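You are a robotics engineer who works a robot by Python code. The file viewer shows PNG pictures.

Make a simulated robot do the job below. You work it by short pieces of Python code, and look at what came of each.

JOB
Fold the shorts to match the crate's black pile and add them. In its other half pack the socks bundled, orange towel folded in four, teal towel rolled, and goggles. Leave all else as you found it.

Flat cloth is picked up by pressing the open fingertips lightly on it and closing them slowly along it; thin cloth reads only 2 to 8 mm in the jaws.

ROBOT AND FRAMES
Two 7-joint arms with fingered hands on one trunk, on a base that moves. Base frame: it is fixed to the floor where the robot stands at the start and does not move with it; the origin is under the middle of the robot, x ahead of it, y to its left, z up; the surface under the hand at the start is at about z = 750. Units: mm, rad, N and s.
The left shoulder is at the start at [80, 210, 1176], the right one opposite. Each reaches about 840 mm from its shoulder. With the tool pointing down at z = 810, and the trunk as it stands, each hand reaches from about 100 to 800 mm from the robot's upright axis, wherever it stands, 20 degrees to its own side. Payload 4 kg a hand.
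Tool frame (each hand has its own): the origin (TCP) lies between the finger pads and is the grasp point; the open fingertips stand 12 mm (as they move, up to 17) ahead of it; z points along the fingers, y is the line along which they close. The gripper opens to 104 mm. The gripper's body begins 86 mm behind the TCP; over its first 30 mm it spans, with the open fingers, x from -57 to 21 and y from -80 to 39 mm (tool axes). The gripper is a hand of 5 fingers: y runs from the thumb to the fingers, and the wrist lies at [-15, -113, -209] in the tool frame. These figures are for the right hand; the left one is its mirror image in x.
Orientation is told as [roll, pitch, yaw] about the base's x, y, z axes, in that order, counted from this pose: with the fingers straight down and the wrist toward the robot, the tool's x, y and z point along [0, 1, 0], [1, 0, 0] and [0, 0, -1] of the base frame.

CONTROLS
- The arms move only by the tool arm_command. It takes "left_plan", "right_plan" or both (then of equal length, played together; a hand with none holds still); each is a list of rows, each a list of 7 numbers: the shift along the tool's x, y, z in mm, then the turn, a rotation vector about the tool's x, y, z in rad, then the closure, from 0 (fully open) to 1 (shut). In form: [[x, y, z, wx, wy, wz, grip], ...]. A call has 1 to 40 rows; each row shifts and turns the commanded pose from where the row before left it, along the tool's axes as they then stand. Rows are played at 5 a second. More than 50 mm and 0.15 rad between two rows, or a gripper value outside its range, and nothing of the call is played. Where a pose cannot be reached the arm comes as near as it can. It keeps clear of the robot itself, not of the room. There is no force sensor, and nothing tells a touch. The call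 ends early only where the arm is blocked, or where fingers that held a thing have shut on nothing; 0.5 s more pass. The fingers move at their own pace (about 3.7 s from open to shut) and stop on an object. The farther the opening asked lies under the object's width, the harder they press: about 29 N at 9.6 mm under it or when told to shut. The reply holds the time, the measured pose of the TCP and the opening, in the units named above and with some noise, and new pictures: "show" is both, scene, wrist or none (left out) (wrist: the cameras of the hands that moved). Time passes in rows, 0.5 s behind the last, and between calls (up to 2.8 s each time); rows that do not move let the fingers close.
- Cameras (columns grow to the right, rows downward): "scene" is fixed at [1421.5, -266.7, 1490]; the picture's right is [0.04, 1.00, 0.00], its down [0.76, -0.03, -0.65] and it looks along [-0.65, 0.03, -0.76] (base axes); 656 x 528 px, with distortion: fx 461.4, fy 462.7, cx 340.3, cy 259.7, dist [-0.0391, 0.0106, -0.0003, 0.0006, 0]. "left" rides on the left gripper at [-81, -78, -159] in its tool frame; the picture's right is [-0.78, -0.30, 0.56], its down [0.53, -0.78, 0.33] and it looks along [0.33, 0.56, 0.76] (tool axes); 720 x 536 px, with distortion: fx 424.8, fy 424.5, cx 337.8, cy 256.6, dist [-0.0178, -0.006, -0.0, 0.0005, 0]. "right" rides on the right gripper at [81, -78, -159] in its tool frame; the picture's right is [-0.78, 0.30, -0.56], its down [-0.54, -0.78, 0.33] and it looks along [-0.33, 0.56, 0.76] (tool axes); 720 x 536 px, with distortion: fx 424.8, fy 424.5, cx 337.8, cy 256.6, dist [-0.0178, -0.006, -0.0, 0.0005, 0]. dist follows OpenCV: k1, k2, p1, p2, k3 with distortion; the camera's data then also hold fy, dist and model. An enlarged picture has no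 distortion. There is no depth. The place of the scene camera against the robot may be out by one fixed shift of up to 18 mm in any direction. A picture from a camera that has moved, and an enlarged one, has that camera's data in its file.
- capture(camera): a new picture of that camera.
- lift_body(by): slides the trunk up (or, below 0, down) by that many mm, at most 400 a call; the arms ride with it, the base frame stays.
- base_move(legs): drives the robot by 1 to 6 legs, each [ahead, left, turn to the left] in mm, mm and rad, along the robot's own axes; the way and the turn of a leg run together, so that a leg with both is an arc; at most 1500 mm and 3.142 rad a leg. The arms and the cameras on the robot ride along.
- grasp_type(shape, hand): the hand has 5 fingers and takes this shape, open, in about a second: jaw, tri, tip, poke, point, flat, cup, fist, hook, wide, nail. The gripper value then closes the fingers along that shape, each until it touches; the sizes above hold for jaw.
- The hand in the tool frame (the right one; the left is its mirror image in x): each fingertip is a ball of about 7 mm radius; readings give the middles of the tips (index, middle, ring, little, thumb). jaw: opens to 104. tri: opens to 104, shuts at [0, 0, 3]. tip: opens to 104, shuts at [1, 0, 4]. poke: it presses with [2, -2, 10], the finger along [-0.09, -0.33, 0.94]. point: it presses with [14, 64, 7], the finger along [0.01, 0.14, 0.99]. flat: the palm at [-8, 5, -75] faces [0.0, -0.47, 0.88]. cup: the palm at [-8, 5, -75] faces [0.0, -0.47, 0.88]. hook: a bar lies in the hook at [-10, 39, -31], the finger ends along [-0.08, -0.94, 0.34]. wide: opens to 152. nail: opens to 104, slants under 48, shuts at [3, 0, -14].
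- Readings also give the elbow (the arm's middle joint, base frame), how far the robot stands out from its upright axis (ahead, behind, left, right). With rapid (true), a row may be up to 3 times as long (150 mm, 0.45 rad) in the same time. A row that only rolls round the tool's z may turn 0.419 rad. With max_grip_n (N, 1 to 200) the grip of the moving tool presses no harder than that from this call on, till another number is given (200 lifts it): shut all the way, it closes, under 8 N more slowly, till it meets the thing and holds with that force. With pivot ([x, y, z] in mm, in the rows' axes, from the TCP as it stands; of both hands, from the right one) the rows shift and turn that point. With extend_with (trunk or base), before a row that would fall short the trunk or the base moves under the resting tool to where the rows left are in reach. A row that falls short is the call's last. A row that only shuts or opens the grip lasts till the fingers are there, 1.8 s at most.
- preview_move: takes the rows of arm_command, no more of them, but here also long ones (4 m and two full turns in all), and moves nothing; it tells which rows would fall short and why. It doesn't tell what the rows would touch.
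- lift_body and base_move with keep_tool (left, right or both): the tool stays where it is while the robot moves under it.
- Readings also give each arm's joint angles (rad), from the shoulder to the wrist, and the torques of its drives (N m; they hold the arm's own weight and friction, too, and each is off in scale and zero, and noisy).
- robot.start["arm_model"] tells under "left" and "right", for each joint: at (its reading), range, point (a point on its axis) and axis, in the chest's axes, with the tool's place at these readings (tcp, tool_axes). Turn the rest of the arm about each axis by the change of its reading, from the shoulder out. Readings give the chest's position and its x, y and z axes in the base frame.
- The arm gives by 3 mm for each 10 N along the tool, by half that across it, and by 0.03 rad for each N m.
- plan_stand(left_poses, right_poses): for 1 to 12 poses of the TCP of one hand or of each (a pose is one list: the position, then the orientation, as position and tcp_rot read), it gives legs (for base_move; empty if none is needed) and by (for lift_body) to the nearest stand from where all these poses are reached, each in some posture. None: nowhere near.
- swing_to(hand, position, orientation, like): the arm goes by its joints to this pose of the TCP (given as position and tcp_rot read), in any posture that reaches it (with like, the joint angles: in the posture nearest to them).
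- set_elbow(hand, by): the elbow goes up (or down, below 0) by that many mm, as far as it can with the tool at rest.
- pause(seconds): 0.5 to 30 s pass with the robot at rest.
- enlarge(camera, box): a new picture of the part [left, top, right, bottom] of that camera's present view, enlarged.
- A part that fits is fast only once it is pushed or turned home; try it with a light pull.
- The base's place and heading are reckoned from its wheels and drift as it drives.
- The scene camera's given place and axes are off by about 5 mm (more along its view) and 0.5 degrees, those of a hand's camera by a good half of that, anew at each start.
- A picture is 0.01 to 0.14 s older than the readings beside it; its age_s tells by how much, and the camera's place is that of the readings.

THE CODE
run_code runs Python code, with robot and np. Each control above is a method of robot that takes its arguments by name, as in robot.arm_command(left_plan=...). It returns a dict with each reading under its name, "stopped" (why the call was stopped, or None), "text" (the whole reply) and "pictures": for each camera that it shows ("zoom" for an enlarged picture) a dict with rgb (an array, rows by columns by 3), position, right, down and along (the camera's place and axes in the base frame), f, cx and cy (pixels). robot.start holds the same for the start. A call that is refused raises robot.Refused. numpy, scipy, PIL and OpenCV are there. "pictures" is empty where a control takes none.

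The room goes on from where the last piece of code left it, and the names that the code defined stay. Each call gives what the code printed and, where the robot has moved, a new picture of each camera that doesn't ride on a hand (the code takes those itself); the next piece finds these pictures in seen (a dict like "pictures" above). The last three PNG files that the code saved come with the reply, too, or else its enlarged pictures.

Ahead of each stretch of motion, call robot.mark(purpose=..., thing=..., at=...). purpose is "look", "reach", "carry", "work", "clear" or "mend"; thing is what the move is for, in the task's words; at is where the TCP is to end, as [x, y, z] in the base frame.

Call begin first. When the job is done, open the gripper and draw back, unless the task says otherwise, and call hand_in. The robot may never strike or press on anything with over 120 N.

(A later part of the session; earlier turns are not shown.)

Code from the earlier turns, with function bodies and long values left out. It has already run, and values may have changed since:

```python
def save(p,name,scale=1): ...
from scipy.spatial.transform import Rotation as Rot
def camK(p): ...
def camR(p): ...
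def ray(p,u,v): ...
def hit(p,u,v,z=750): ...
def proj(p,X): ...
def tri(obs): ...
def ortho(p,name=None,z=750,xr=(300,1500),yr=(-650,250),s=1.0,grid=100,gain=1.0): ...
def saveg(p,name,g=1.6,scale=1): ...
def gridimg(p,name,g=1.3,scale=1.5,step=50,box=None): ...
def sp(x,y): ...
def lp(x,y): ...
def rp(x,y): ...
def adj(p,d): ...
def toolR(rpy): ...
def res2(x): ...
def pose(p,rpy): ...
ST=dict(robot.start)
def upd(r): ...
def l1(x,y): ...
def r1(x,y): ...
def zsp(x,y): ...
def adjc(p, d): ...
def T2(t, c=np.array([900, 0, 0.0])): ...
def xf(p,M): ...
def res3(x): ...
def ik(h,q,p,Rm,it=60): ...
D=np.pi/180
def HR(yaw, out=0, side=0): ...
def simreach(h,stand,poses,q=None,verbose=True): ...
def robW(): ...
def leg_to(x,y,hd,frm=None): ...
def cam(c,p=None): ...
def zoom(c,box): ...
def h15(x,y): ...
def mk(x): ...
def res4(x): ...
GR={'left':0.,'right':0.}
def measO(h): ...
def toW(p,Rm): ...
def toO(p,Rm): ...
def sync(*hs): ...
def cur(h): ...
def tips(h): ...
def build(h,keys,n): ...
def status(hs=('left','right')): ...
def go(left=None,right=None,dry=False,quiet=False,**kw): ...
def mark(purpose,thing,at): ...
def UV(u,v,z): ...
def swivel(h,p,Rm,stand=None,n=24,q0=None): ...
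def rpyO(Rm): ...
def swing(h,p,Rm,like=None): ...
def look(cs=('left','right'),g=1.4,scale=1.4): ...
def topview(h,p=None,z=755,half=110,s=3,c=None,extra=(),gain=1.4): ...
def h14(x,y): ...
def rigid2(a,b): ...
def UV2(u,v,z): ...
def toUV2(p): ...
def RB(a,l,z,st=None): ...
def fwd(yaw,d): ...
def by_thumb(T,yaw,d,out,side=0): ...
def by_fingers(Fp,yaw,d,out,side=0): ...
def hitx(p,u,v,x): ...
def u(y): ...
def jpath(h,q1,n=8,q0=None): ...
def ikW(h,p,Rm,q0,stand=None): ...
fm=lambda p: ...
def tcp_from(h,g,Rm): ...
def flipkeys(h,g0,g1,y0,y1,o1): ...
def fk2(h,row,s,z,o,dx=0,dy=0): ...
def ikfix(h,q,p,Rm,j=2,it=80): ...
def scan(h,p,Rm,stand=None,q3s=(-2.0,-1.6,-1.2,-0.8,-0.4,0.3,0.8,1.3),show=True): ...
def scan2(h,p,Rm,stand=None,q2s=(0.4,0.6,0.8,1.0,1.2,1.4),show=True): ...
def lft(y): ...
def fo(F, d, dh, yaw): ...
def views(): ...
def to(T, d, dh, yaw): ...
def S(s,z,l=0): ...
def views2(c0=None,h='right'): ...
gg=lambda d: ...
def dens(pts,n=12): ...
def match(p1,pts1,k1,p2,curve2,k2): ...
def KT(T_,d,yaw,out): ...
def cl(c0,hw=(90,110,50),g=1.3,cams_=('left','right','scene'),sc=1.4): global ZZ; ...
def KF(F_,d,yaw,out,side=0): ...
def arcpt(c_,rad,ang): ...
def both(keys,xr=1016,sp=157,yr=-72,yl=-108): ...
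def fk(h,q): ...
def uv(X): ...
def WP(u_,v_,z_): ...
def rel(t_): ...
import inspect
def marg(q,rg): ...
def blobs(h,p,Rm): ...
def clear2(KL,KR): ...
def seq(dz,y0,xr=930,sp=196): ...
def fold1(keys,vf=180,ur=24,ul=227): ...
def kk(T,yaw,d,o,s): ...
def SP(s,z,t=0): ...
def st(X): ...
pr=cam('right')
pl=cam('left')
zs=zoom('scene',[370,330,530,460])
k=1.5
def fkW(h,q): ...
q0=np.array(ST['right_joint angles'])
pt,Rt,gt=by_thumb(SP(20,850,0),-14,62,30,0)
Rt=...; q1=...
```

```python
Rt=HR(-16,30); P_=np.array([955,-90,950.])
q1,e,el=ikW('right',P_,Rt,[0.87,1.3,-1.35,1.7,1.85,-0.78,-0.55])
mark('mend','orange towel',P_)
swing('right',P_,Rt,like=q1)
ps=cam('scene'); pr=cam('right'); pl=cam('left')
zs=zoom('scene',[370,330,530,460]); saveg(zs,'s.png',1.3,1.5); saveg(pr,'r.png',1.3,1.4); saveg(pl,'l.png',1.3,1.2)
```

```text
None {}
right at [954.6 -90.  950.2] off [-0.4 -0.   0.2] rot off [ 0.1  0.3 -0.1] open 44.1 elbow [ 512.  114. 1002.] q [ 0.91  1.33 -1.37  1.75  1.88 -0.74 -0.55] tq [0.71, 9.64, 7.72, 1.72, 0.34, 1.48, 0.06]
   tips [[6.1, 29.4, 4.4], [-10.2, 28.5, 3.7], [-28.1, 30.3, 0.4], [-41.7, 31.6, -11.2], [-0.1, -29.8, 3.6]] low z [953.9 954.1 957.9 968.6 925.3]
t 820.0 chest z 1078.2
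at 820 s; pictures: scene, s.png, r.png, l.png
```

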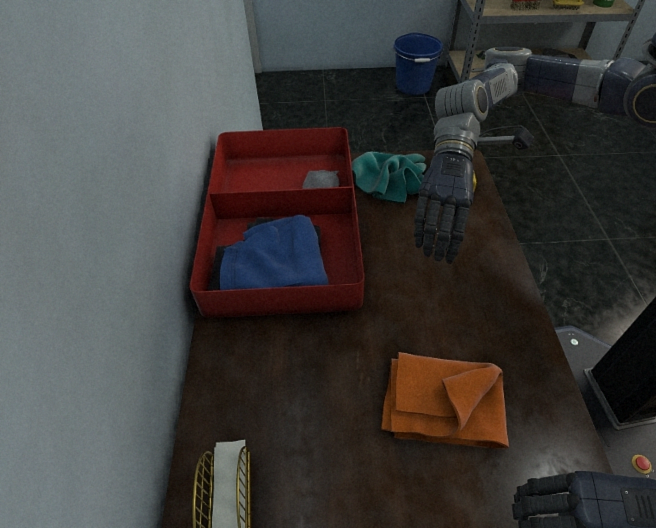

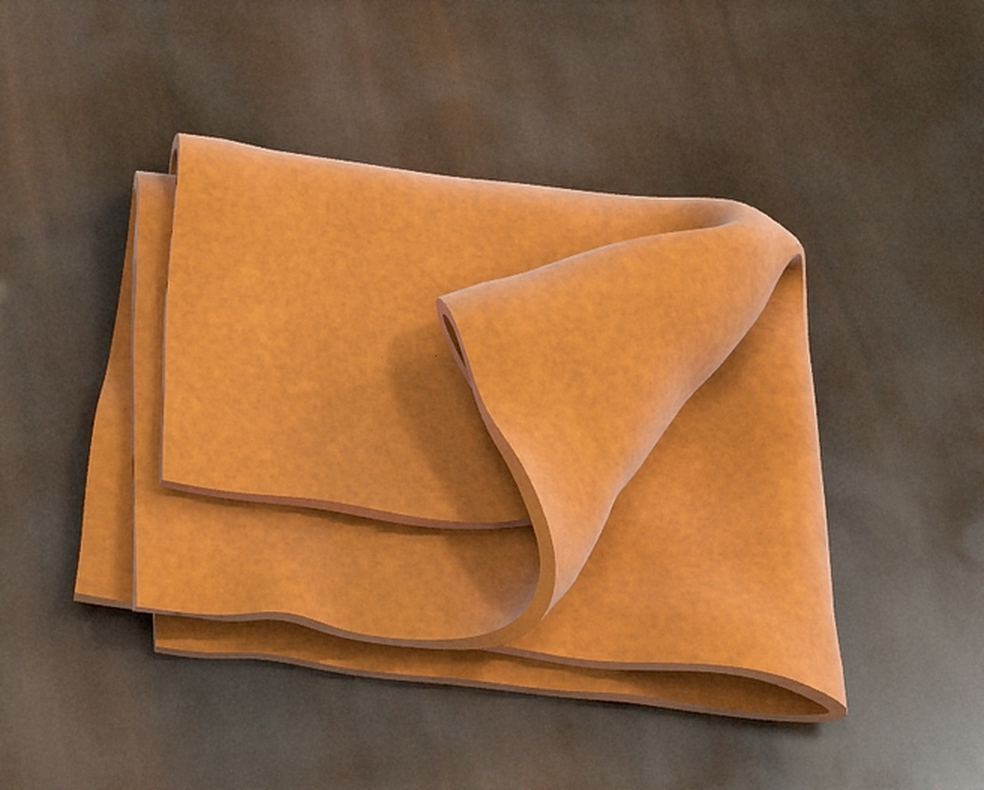

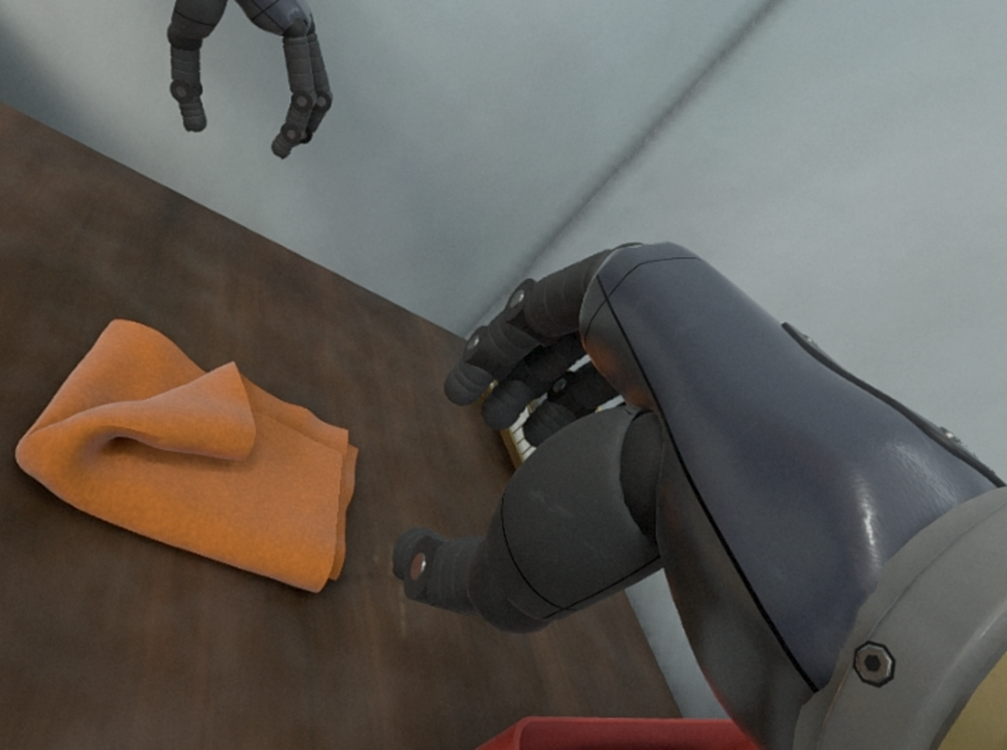

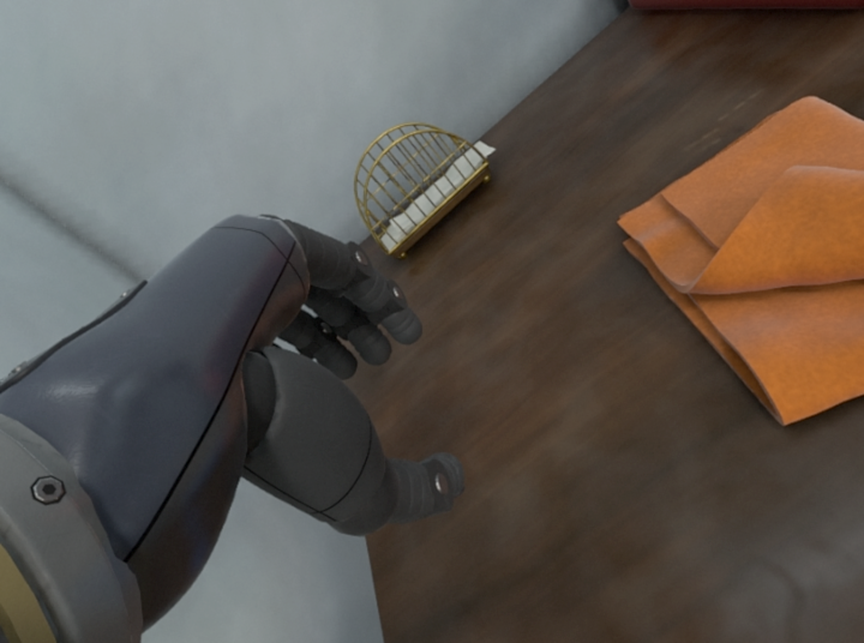

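```python
zr=zoom('right',[0,210,300,435]); saveg(zr,'s2.png',1.4,1.4)
print('tip top',st(tri([(zs,441/1.5,299/1.5),(pr,251/1.4,452/1.4),(pl,793/1.2,168/1.2)])[0]))
X_=match(zs,[(445,320),(475,385),(510,450),(545,520),(550,580)],1.5,pr,[(248,460),(255,440),(250,410),(243,385),(234,362)],1.4); print([st(x_) for x_ in X_])
X_=match(zs,[(480,284),(550,262),(640,238),(720,226)],1.5,pr,[(248,459),(210,456),(170,449),(130,438),(110,436)],1.4); print([st(x_) for x_ in X_])
print('fold outer',[st(hit(zs,a/1.5,b/1.5,772)) for a,b in ((178,135),(320,160),(480,180),(620,195),(730,200))])
print('fold outer R',[st(hit(pr,a/1.4,b/1.4,758)) for a,b in ((317,592),(240,567),(160,540),(80,510),(25,470))])
```

```text
tip top [167.8 -12.4 789.2]
(445, 320) [1097.9  -95.9  788. ] 0.01 [253. 447.]
(475, 385) [1118.   -92.3  791.6] 0.11 [251. 418.]
(510, 450) [1136.3  -87.   792.7] 0.23 [245. 393.]
(545, 520) [1154.3  -81.7  791.5] 0.03 [238. 374.]
(550, 580) [1167.1  -82.2  785.2] 0.24 [236. 368.]
[array([170.4, -10.6, 788. ]), array([190. ,  -5. , 791.6]), array([207.7,   2.2, 792.7]), array([225.1,   9.4, 791.5]), array([237.9,  10.2, 785.2])]
(480, 284) [1086.7  -83.4  784.9] 0.34 [229. 458.]
(550, 262) [1081.7  -63.9  786.2] 0.06 [197. 454.]
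(640, 238) [1077.1  -38.5  788.7] 0.2 [150. 444.]
(720, 226) [1074.5  -17.6  789.5] 1.27 [110. 436.]
[array([1.581e+02, 6.000e-01, 7.849e+02]), array([151. ,  19.5, 786.2]), array([143.7,  44.3, 788.7]), array([139. ,  64.8, 789.5])]
fold outer [array([110.2, -78.9, 772. ]), array([115.8, -38.8, 772. ]), array([119.5,   6. , 772. ]), array([121.9,  44.9, 772. ]), array([121.6,  75.6, 772. ])]
fold outer R [array([107.5, -76.6, 758. ]), array([109.5, -27.3, 758. ]), array([111.7,  18.2, 758. ]), array([115.1,  59.4, 758. ]), array([127.9,  89.6, 758. ])]
at 820 s; pictures: s2.png
```

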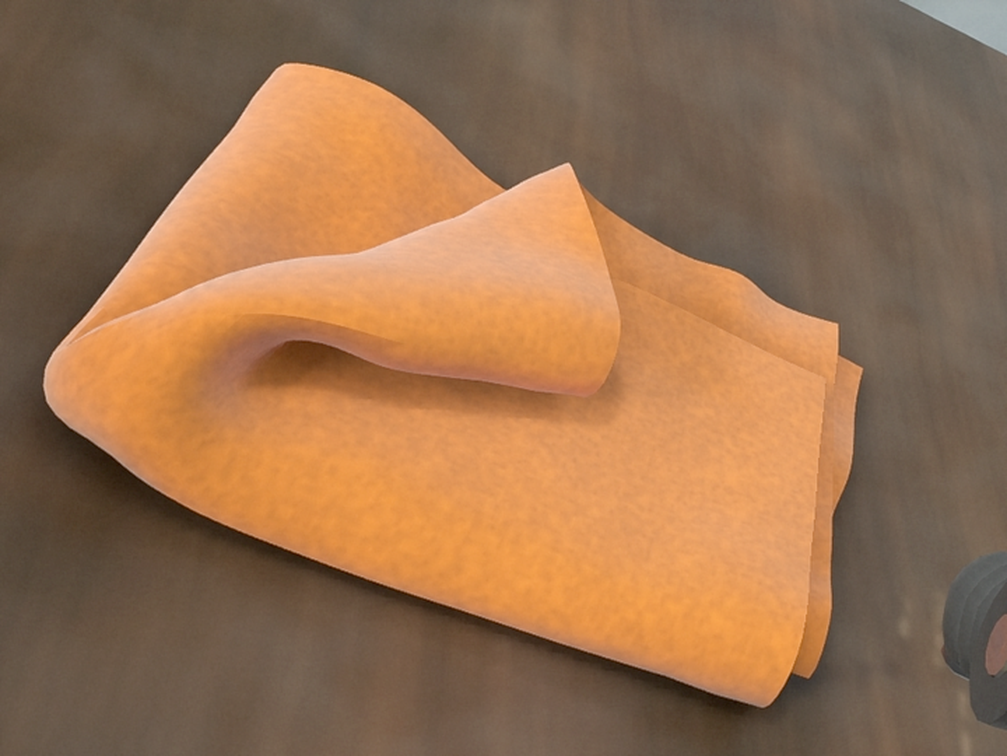

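```python
yw=-123; ee=np.array([np.cos(yw*D),np.sin(yw*D),0]); ll=np.array([-ee[1],ee[0],0])
Tp=SP(179,795,14)-4*ll*0
def tk(T,d,dh): return by_thumb(T,yw,d,-np.degrees(np.arcsin(dh/d)))
p1,R1,g1=tk(Tp,48,17)
KL=[(6,(1180,-50,880),HR(-113,0,0),0.62),(10,p1+[0,0,32],R1,g1),(13,p1,R1,g1)]
print(p1,min(c[0] for c in clear2(KL,[(13,None,None,None)])))
tp=p1+np.array([[-6,24,4],[11,24,4],[28,24,0],[42,26,-12],[0,-24,3]])@R1.T; print([st(x_) for x_ in tp])
go(left=KL+[(16,tk(Tp,24,12)[0],tk(Tp,24,12)[1],1.0),(22,SP(200,845,40),HR(-128,5),1.0),(28,SP(240,790,78),HR(-135,32),1.0)],dry=True)
```

```text
[1096.18005567  -92.00181317  789.30554696] 42
[array([153.4, -23. , 777.1]), array([168.6, -30.7, 777.1]), array([183.1, -39.7, 780.8]), array([192.8, -51.5, 791.3]), array([179.,  14., 795.])]
left max step 34.9 rot 0.103
every row is in reach
left fingertips at the last pose, as now bent (base frame): [[1178.0, -17.0, 802.0], [1190.0, -29.0, 803.0], [1204.0, -39.0, 806.0], [1218.0, -46.0, 817.0], [1219.0, 18.0, 770.0]]
left model: max err 0.3 lowest elbow [1392.  416.  911.] last elbow [1392.  416.  911.] q [ 1.59  0.97 -1.78  1.77  1.99 -0.7  -1.19]
at 820 s; pictures: scene
```

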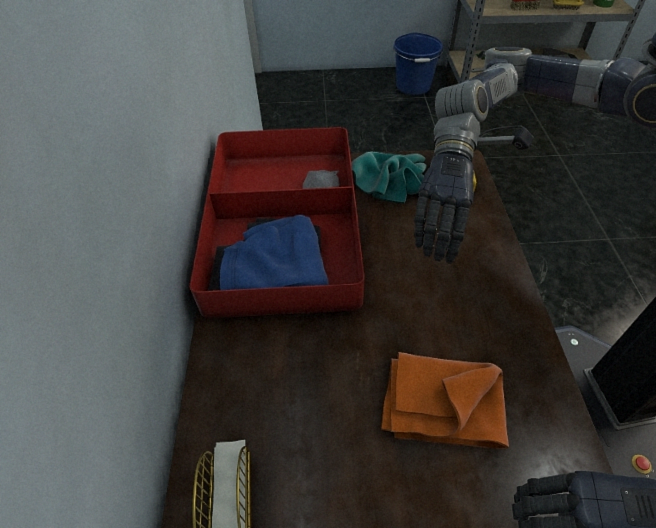

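```python
mark('mend','orange towel',p1)
go(left=KL)
cl(SP(170,785,-5),hw=(110,90,45))
```

```text
left at [1096.3  -92.6  788.7] off [ 0.2 -0.6 -0.6] rot off [-0.1 -0.3 -0.1] open 35.0 elbow [1339.  129. 1096.] q [ 0.5   1.62 -1.81  1.39  1.6  -1.06  0.19] tq [0.37, 11.51, 5.44, -0.27, -0.22, 0.36, -0.08]
   tips [[-6.5, 24.5, 4.0], [10.7, 23.4, 4.0], [28.0, 24.4, 0.4], [43.3, 26.1, -12.3], [0.1, -25.5, 3.3]] low z [769.2 769.7 772.8 784.1 787.7]
t 823.5 chest z 1077.1
at 824 s; pictures: scene, s1.png, s2.png, s3.png
```

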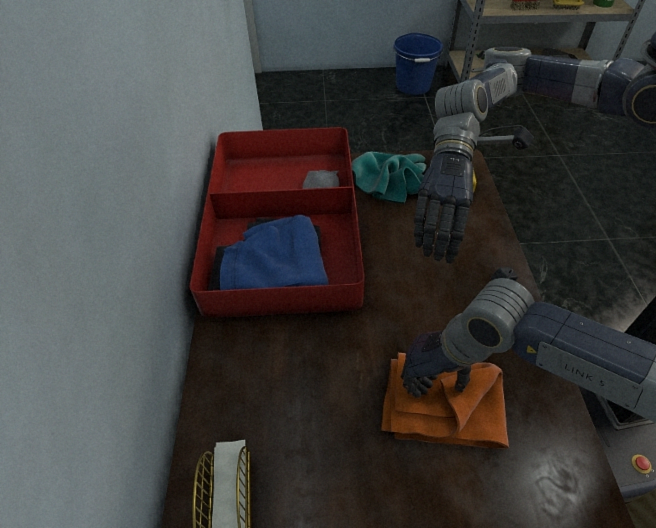

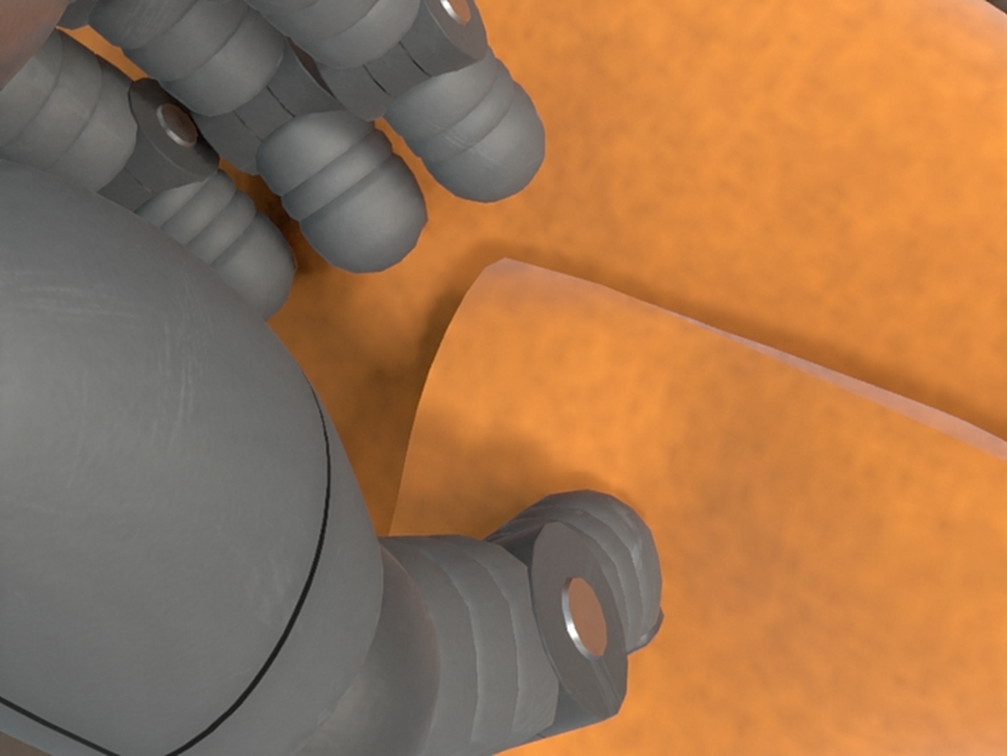

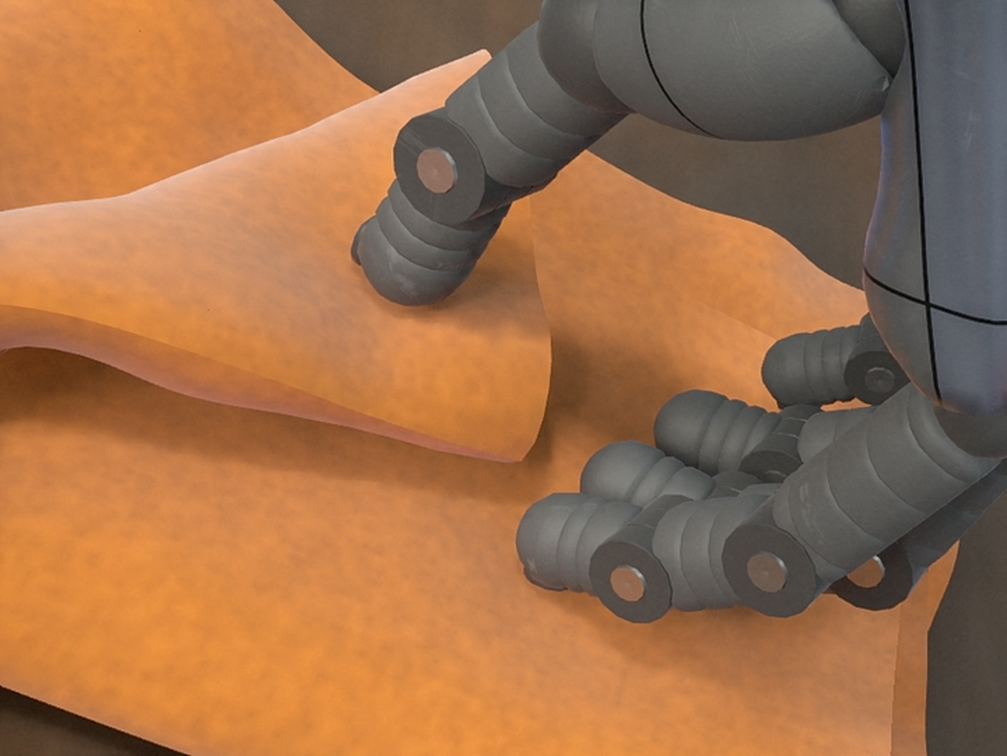

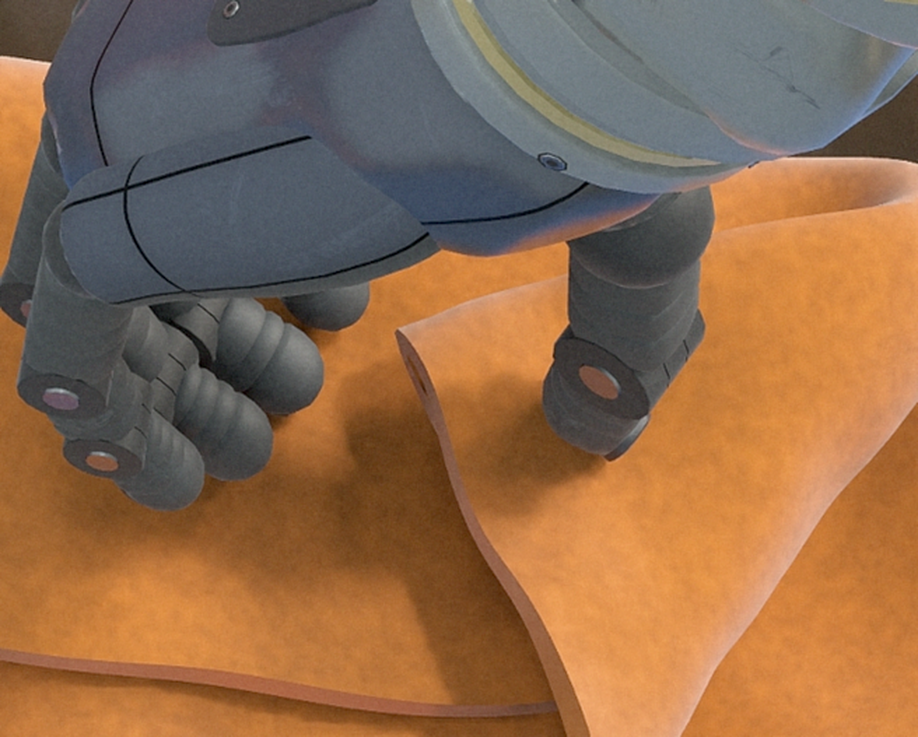

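```python
T2=Tp+[0,0,-3]
KL=[(3,*tk(T2,34,14)),(5,*tk(T2,24,10)),(7,tk(T2,20,8)[0],tk(T2,20,8)[1],1.0),(9,None,None,1.0)]
go(left=KL,max_grip_n=14)
cl(SP(170,785,-5),hw=(110,90,45))
```

```text
left at [1103.3  -81.6  789.9] off [-0.  -0.6 -0.8] rot off [ 0.1 -0.2 -0.2] open 8.1 elbow [1338.  130. 1102.] q [ 0.5   1.64 -1.83  1.4   1.64 -1.1   0.18] tq [0.16, 11.76, 5.21, -0.07, -0.24, 0.36, -0.04]
   tips [[-6.2, 6.5, 1.6], [10.7, 9.0, 2.7], [27.3, 6.2, 0.2], [43.4, 8.0, -11.7], [-1.1, -1.5, -1.7]] low z [778.8 776.8 780.3 790.5 785.1]
t 825.8 chest z 1075.6
at 826 s; pictures: scene, s1.png, s2.png, s3.png
```

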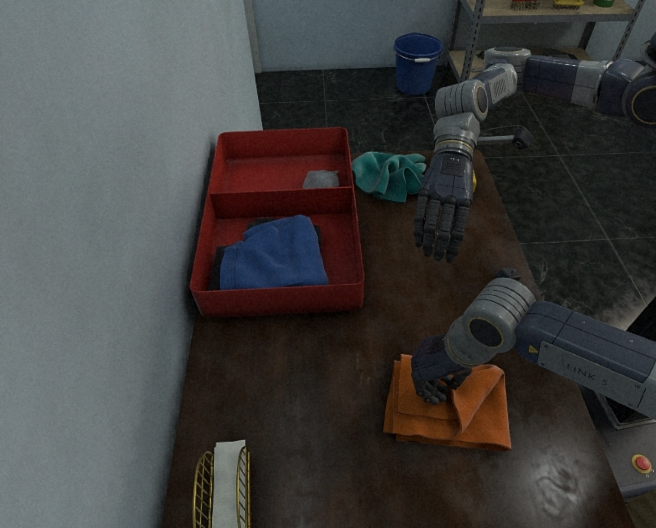

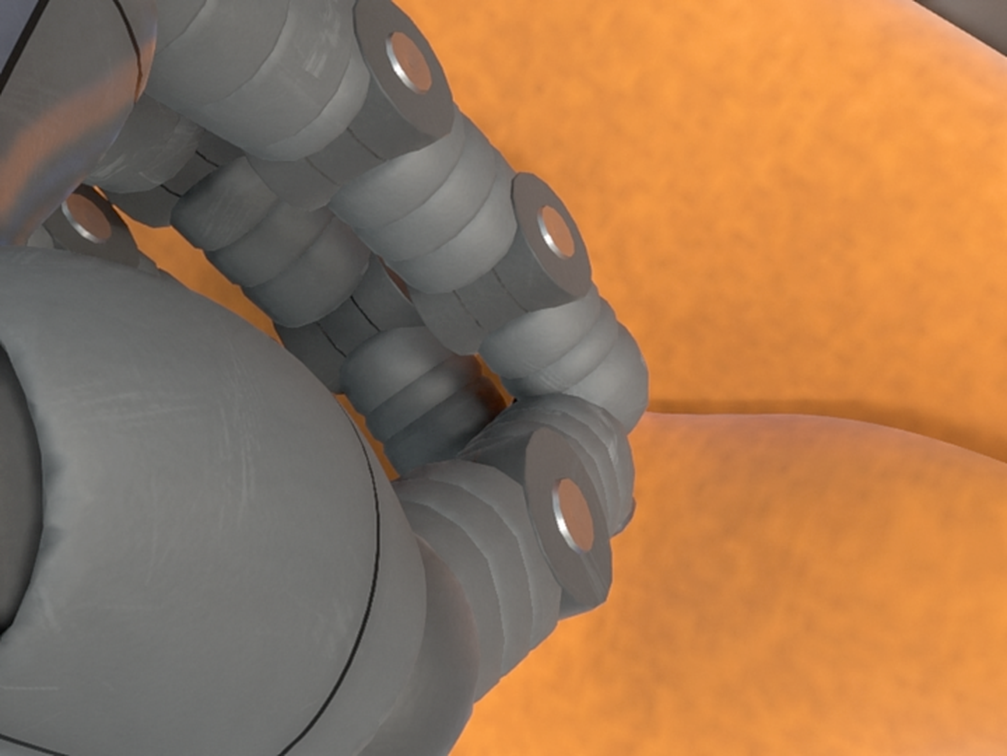

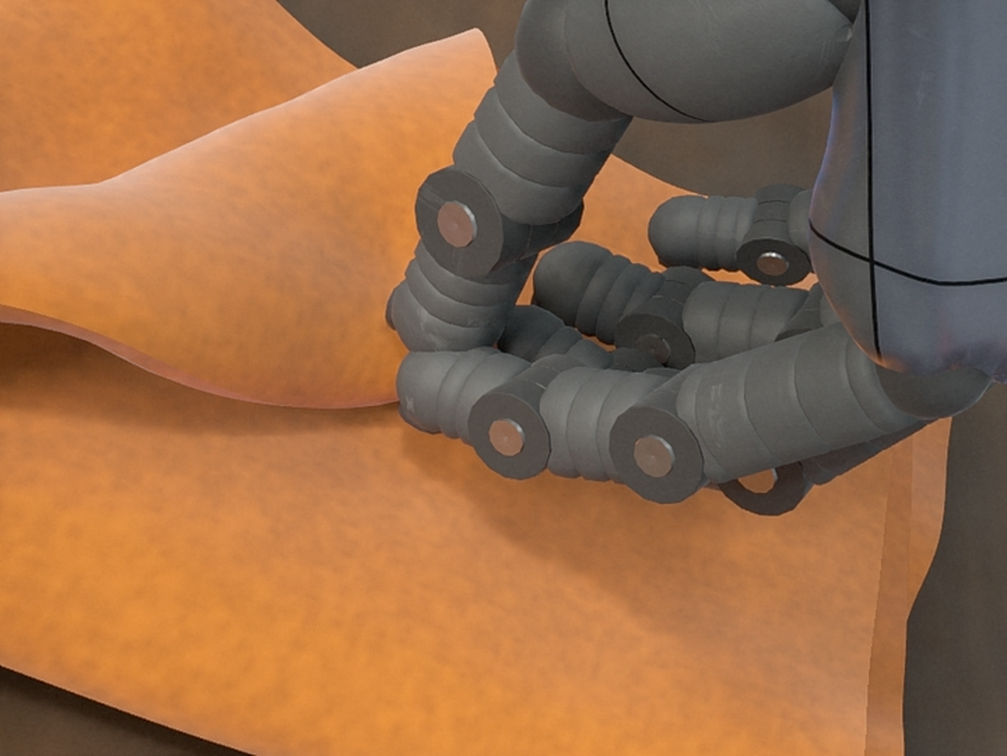

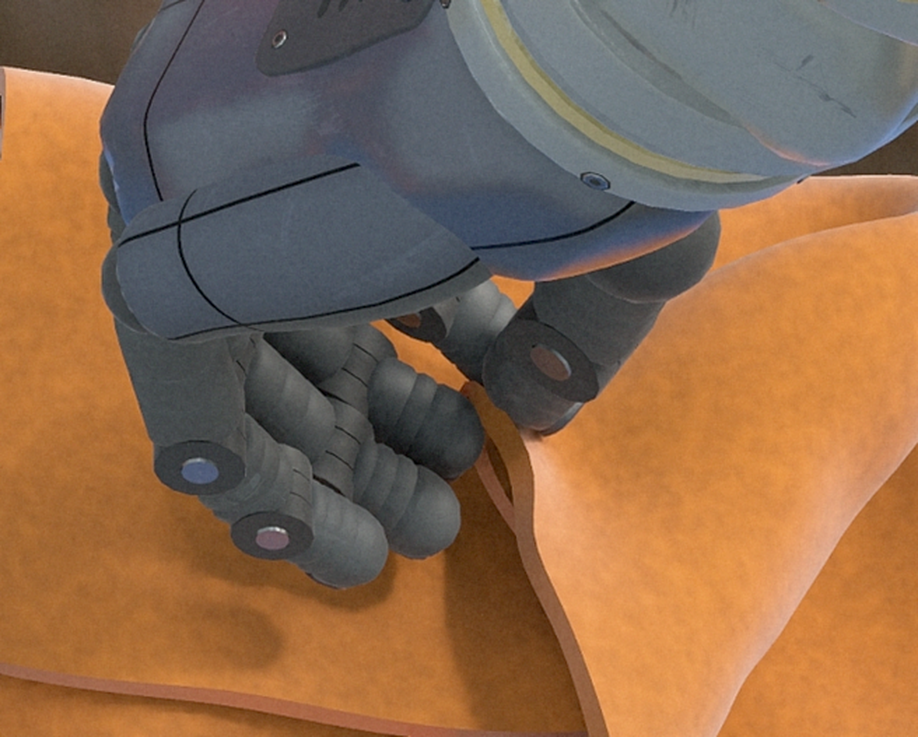

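```python
yw=-104
def fk_(F,d,dh,yaw=None): return by_fingers(F,yw if yaw is None else yaw,d,-np.degrees(np.arcsin(dh/d)))
F0=SP(197,790,-28)
p1,R1,g1=fk_(F0,54,17)
KL=[(2,cur('left')[0]+[0,-2,8],None,0.85),(7,p1,R1,g1)]
go(left=KL,dry=True)
go(left=KL,max_grip_n=200)
cl(SP(185,785,0),hw=(130,100,50))
```

```text
left max step 8.4 rot 0.069
every row is in reach
left fingertips at the last pose, as now bent (base frame): [[1149.0, -83.0, 798.0], [1165.0, -90.0, 795.0], [1181.0, -91.0, 800.0], [1195.0, -100.0, 810.0], [1155.0, -78.0, 803.0]]
left model: max err 0.3 lowest elbow [1338.  129. 1103.] last elbow [1358.  150. 1117.] q [ 0.59  1.69 -1.85  1.47  1.55 -1.02  0.54]
left at [1128.6  -92.7  801.7] off [ 0.2 -0.4 -0.6] rot off [-0.1  0.1  0.2] open 40.0 elbow [1360.  152. 1116.] q [ 0.6   1.68 -1.84  1.49  1.52 -1.02  0.55] tq [-0.07, 11.08, 5.23, -0.72, -0.3, 0.34, -0.07]
   tips [[-6.0, 27.3, 3.3], [11.8, 26.8, 3.3], [27.7, 26.9, -0.1], [42.6, 28.9, -11.8], [0.9, -28.2, 2.8]] low z [783.  783.2 786.3 796.8 800.9]
t 827.8 chest z 1079.6
at 828 s; pictures: scene, s1.png, s2.png, s3.png
```

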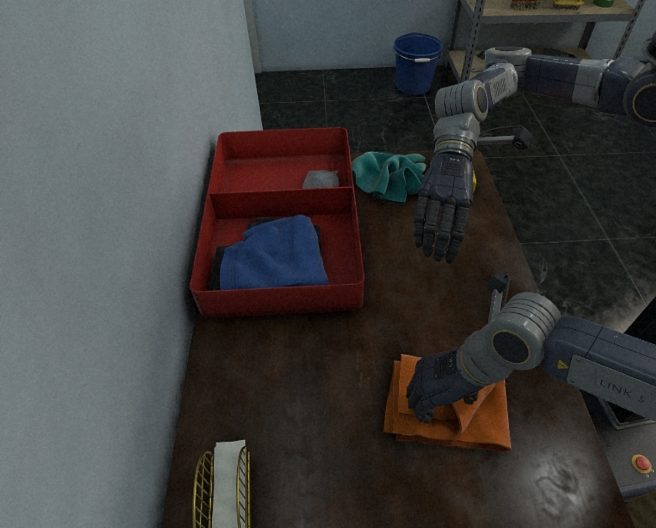

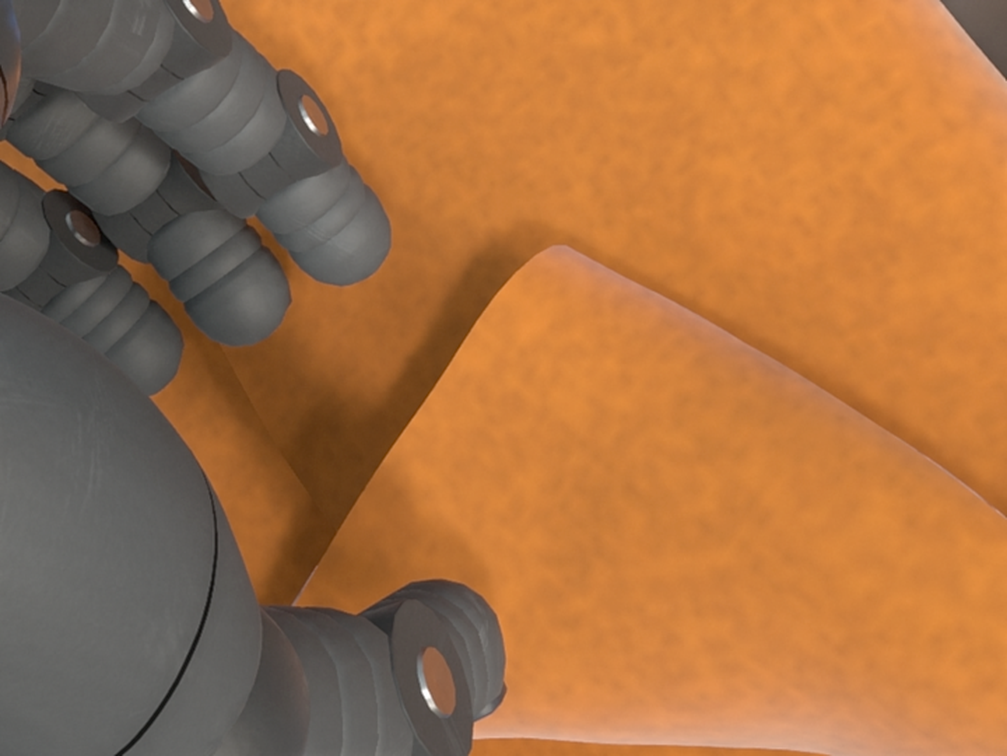

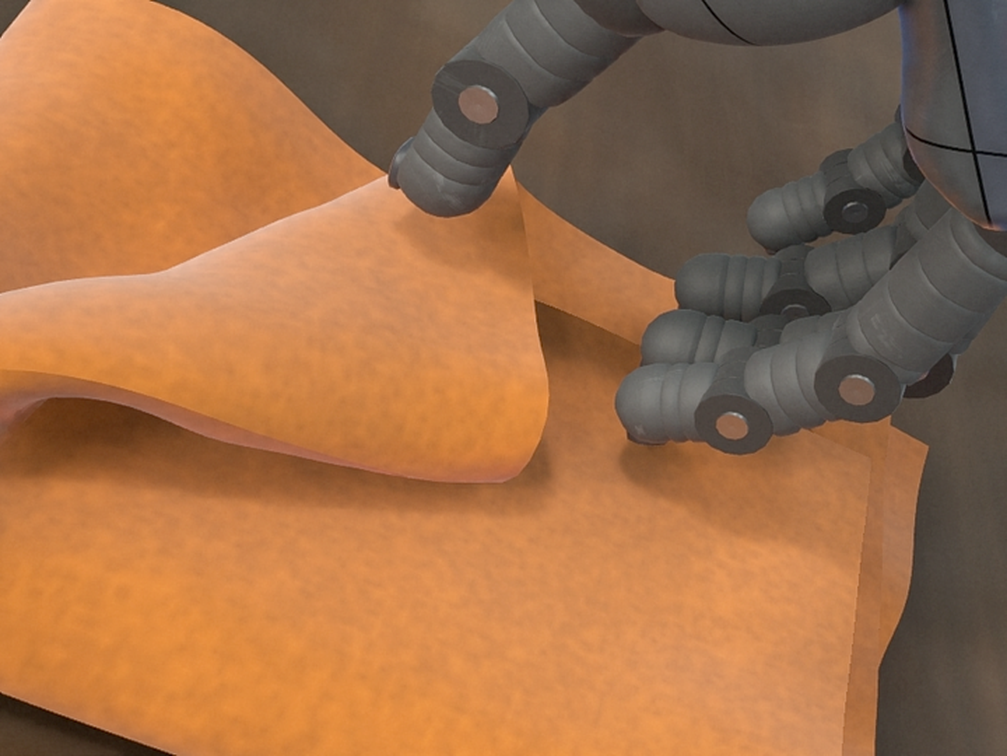

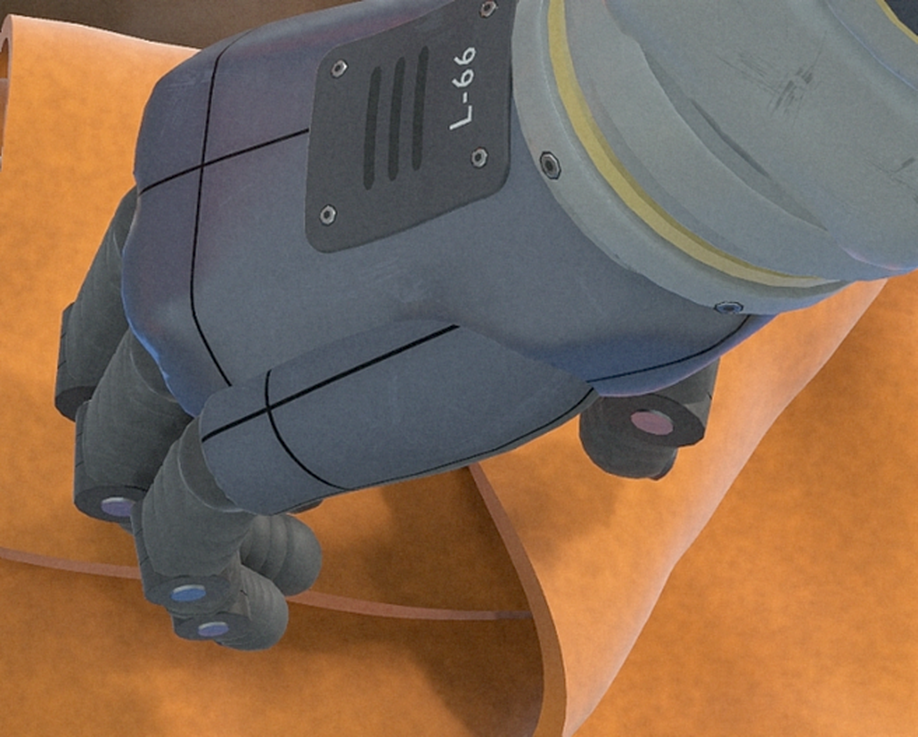

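```python
zl,zr,zs=ZZ['left'],ZZ['right'],ZZ['scene']
print('tip',st(tri([(zl,558/1.4,245/1.4),(zr,512/1.4,480/1.4)])[0]))
X_=match(zl,[(510,277),(460,345),(410,425),(350,515),(300,595)],1.4,zr,[(515,478),(540,445),(548,390),(540,330),(528,250),(513,170)],1.4); print([st(x_) for x_ in X_])
X_=match(zl,[(235,370),(275,440),(310,492)],1.4,zs,[(0,550),(140,570),(290,595),(400,608),(528,615)],1.4); print('outer edge',[st(x_) for x_ in X_])
print([st(x_) for x_ in tips('left')])
```

```text
tip [171.3  -8.6 776.9]
(510, 277) [1105.4  -95.9  780.4] 0.74 [540. 445.]
(460, 345) [1115.3  -94.3  784.1] 0.02 [548. 390.]
(410, 425) [1127.1  -91.7  785. ] 0.13 [541. 335.]
(350, 515) [1140.8  -88.5  786.8] 0.16 [531. 270.]
(300, 595) [1153.9  -86.5  785.8] 0.17 [523. 223.]
[array([177.9,  -9.8, 780.4]), array([187.5,  -7.2, 784.1]), array([199.1,  -3.4, 785. ]), array([212.4,   1.2, 786.8]), array([225.2,   4.6, 785.8])]
(235, 370) [1146.8 -118.5  771.8] 0.11 [299. 596.]
(275, 440) [1148.8 -107.4  771.7] 0.32 [363. 604.]
(310, 492) [1150.   -98.1  771.7] 0.16 [421. 609.]
outer edge [array([221.4, -28. , 771.8]), array([222.3, -16.8, 771.7]), array([222.4,  -7.4, 771.7])]
[array([191.3, -28.1, 790. ]), array([209. , -30.1, 790.2]), array([224.6, -33.4, 793.3]), array([238.6, -40.9, 803.8]), array([205.3,  23. , 807.9])]
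at 828 s; pictures: none, as the robot has not moved
```

```python
yw=-108
KL=[(3,*fk_(SP(192,779,-22),60,20)),(9,*fk_(SP(200,779,14),60,20))]
go(left=KL)
cl(SP(195,785,20),hw=(130,100,50))
```

```text
left at [1138.6  -49.9  792.3] off [ 0.4 -1.1 -0.5] rot off [ 0.1 -0.1 -0. ] open 45.5 elbow [1378.  173. 1118.] q [ 0.7   1.69 -1.86  1.64  1.51 -1.    0.53] tq [0.2, 10.12, 5.31, -0.31, -0.23, 0.33, -0.07]
   tips [[-5.9, 30.2, 3.8], [10.8, 30.2, 3.2], [28.4, 31.1, -0.4], [42.4, 32.3, -11.8], [-0.5, -30.3, 3.6]] low z [771.6 772.2 775.3 785.7 792.1]
t 830.1 chest z 1078.2
at 830 s; pictures: scene, s1.png, s2.png, s3.png
```

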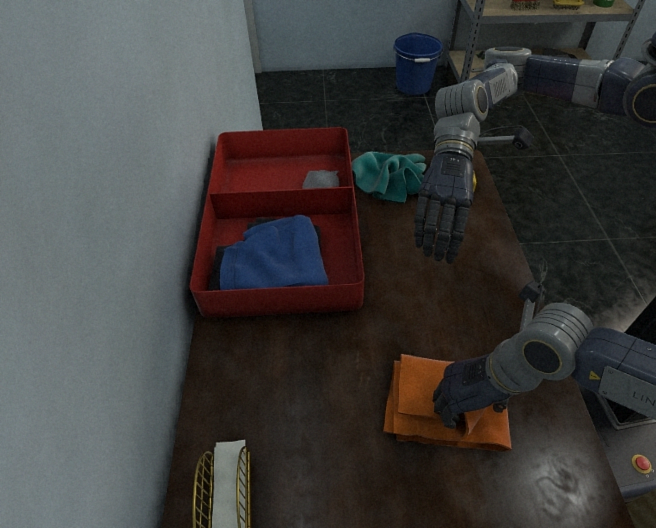

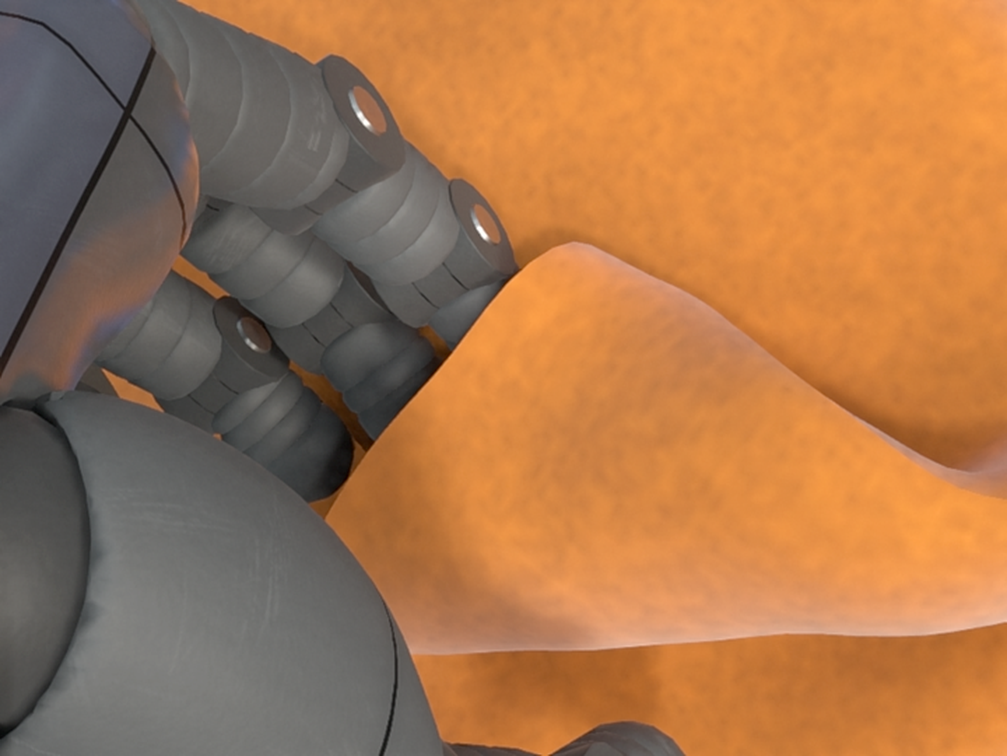

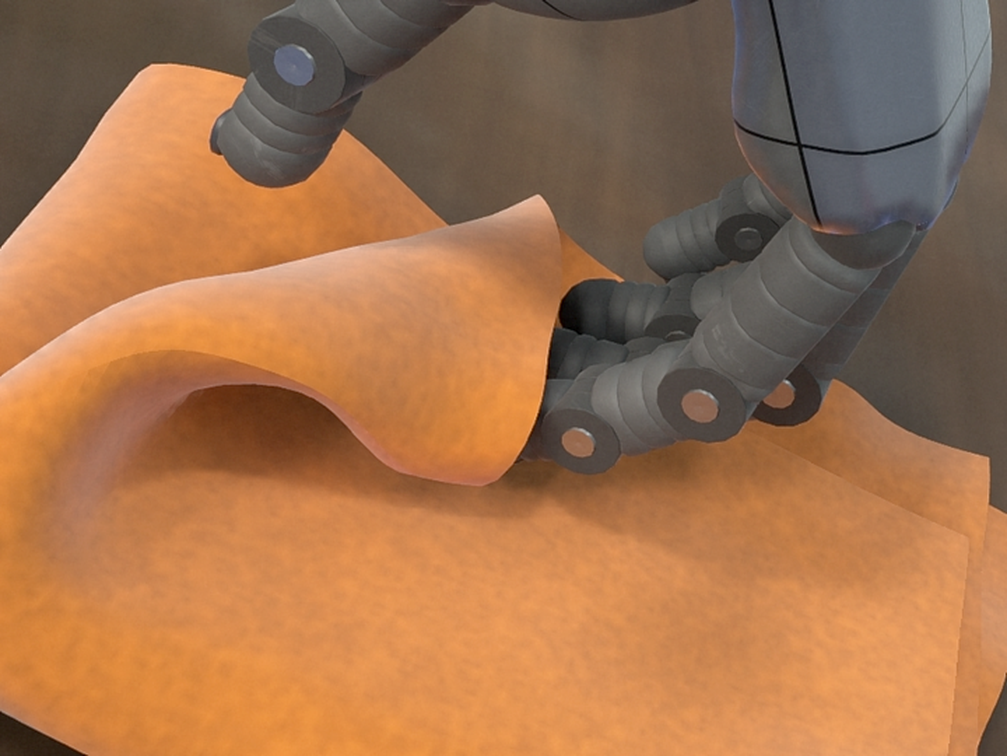

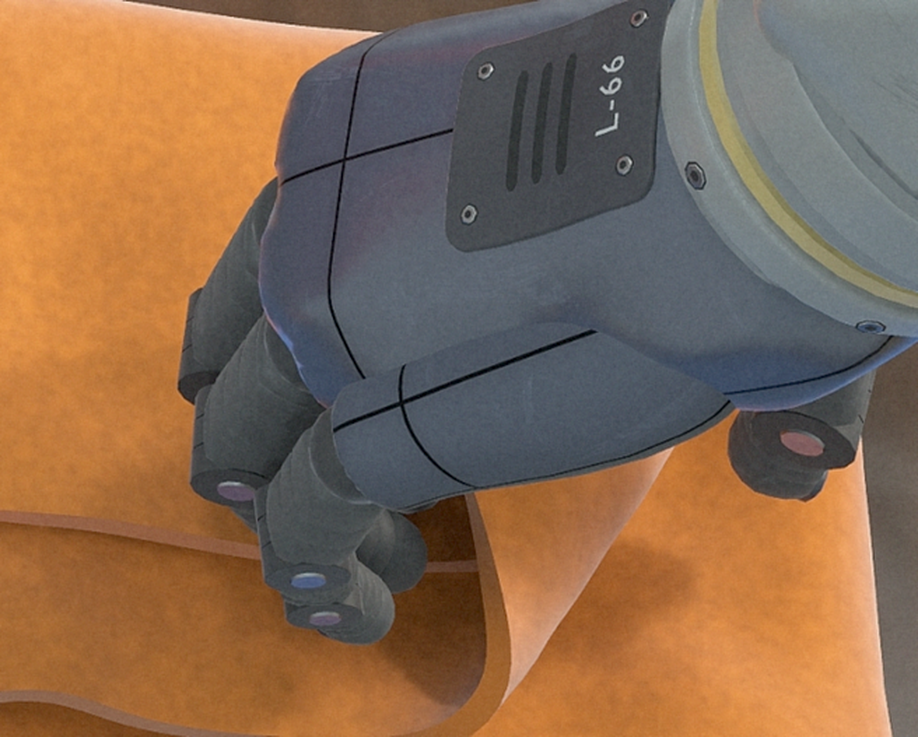

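```python
KL=[(3,*fk_(SP(199,788,24),46,19)),(6,*fk_(SP(199,797,28),28,13)),(8,fk_(SP(199,799,29),20,9)[0],fk_(SP(199,799,29),20,9)[1],1.0),(10,None,None,1.0)]
go(left=KL,max_grip_n=14)
cl(SP(195,795,30),hw=(130,100,50))
```

```text
left at [1132.9  -52.9  806.4] off [ 0.3 -0.2 -0.7] rot off [-0.  -0.3 -0.1] open 0.0 elbow [1358.  152. 1127.] q [ 0.6   1.72 -1.84  1.51  1.65 -1.15  0.46] tq [0.43, 11.47, 5.02, -0.39, -0.28, 0.2, -0.05]
   tips [[-6.8, 3.7, 4.4], [11.1, 2.5, 5.5], [28.5, -0.2, 1.1], [42.4, 1.8, -12.4], [-0.3, -10.8, 4.2]] low z [793.8 793.4 798.6 809.8 800.5]
t 832.5 chest z 1077.1
at 832 s; pictures: scene, s1.png, s2.png, s3.png
```

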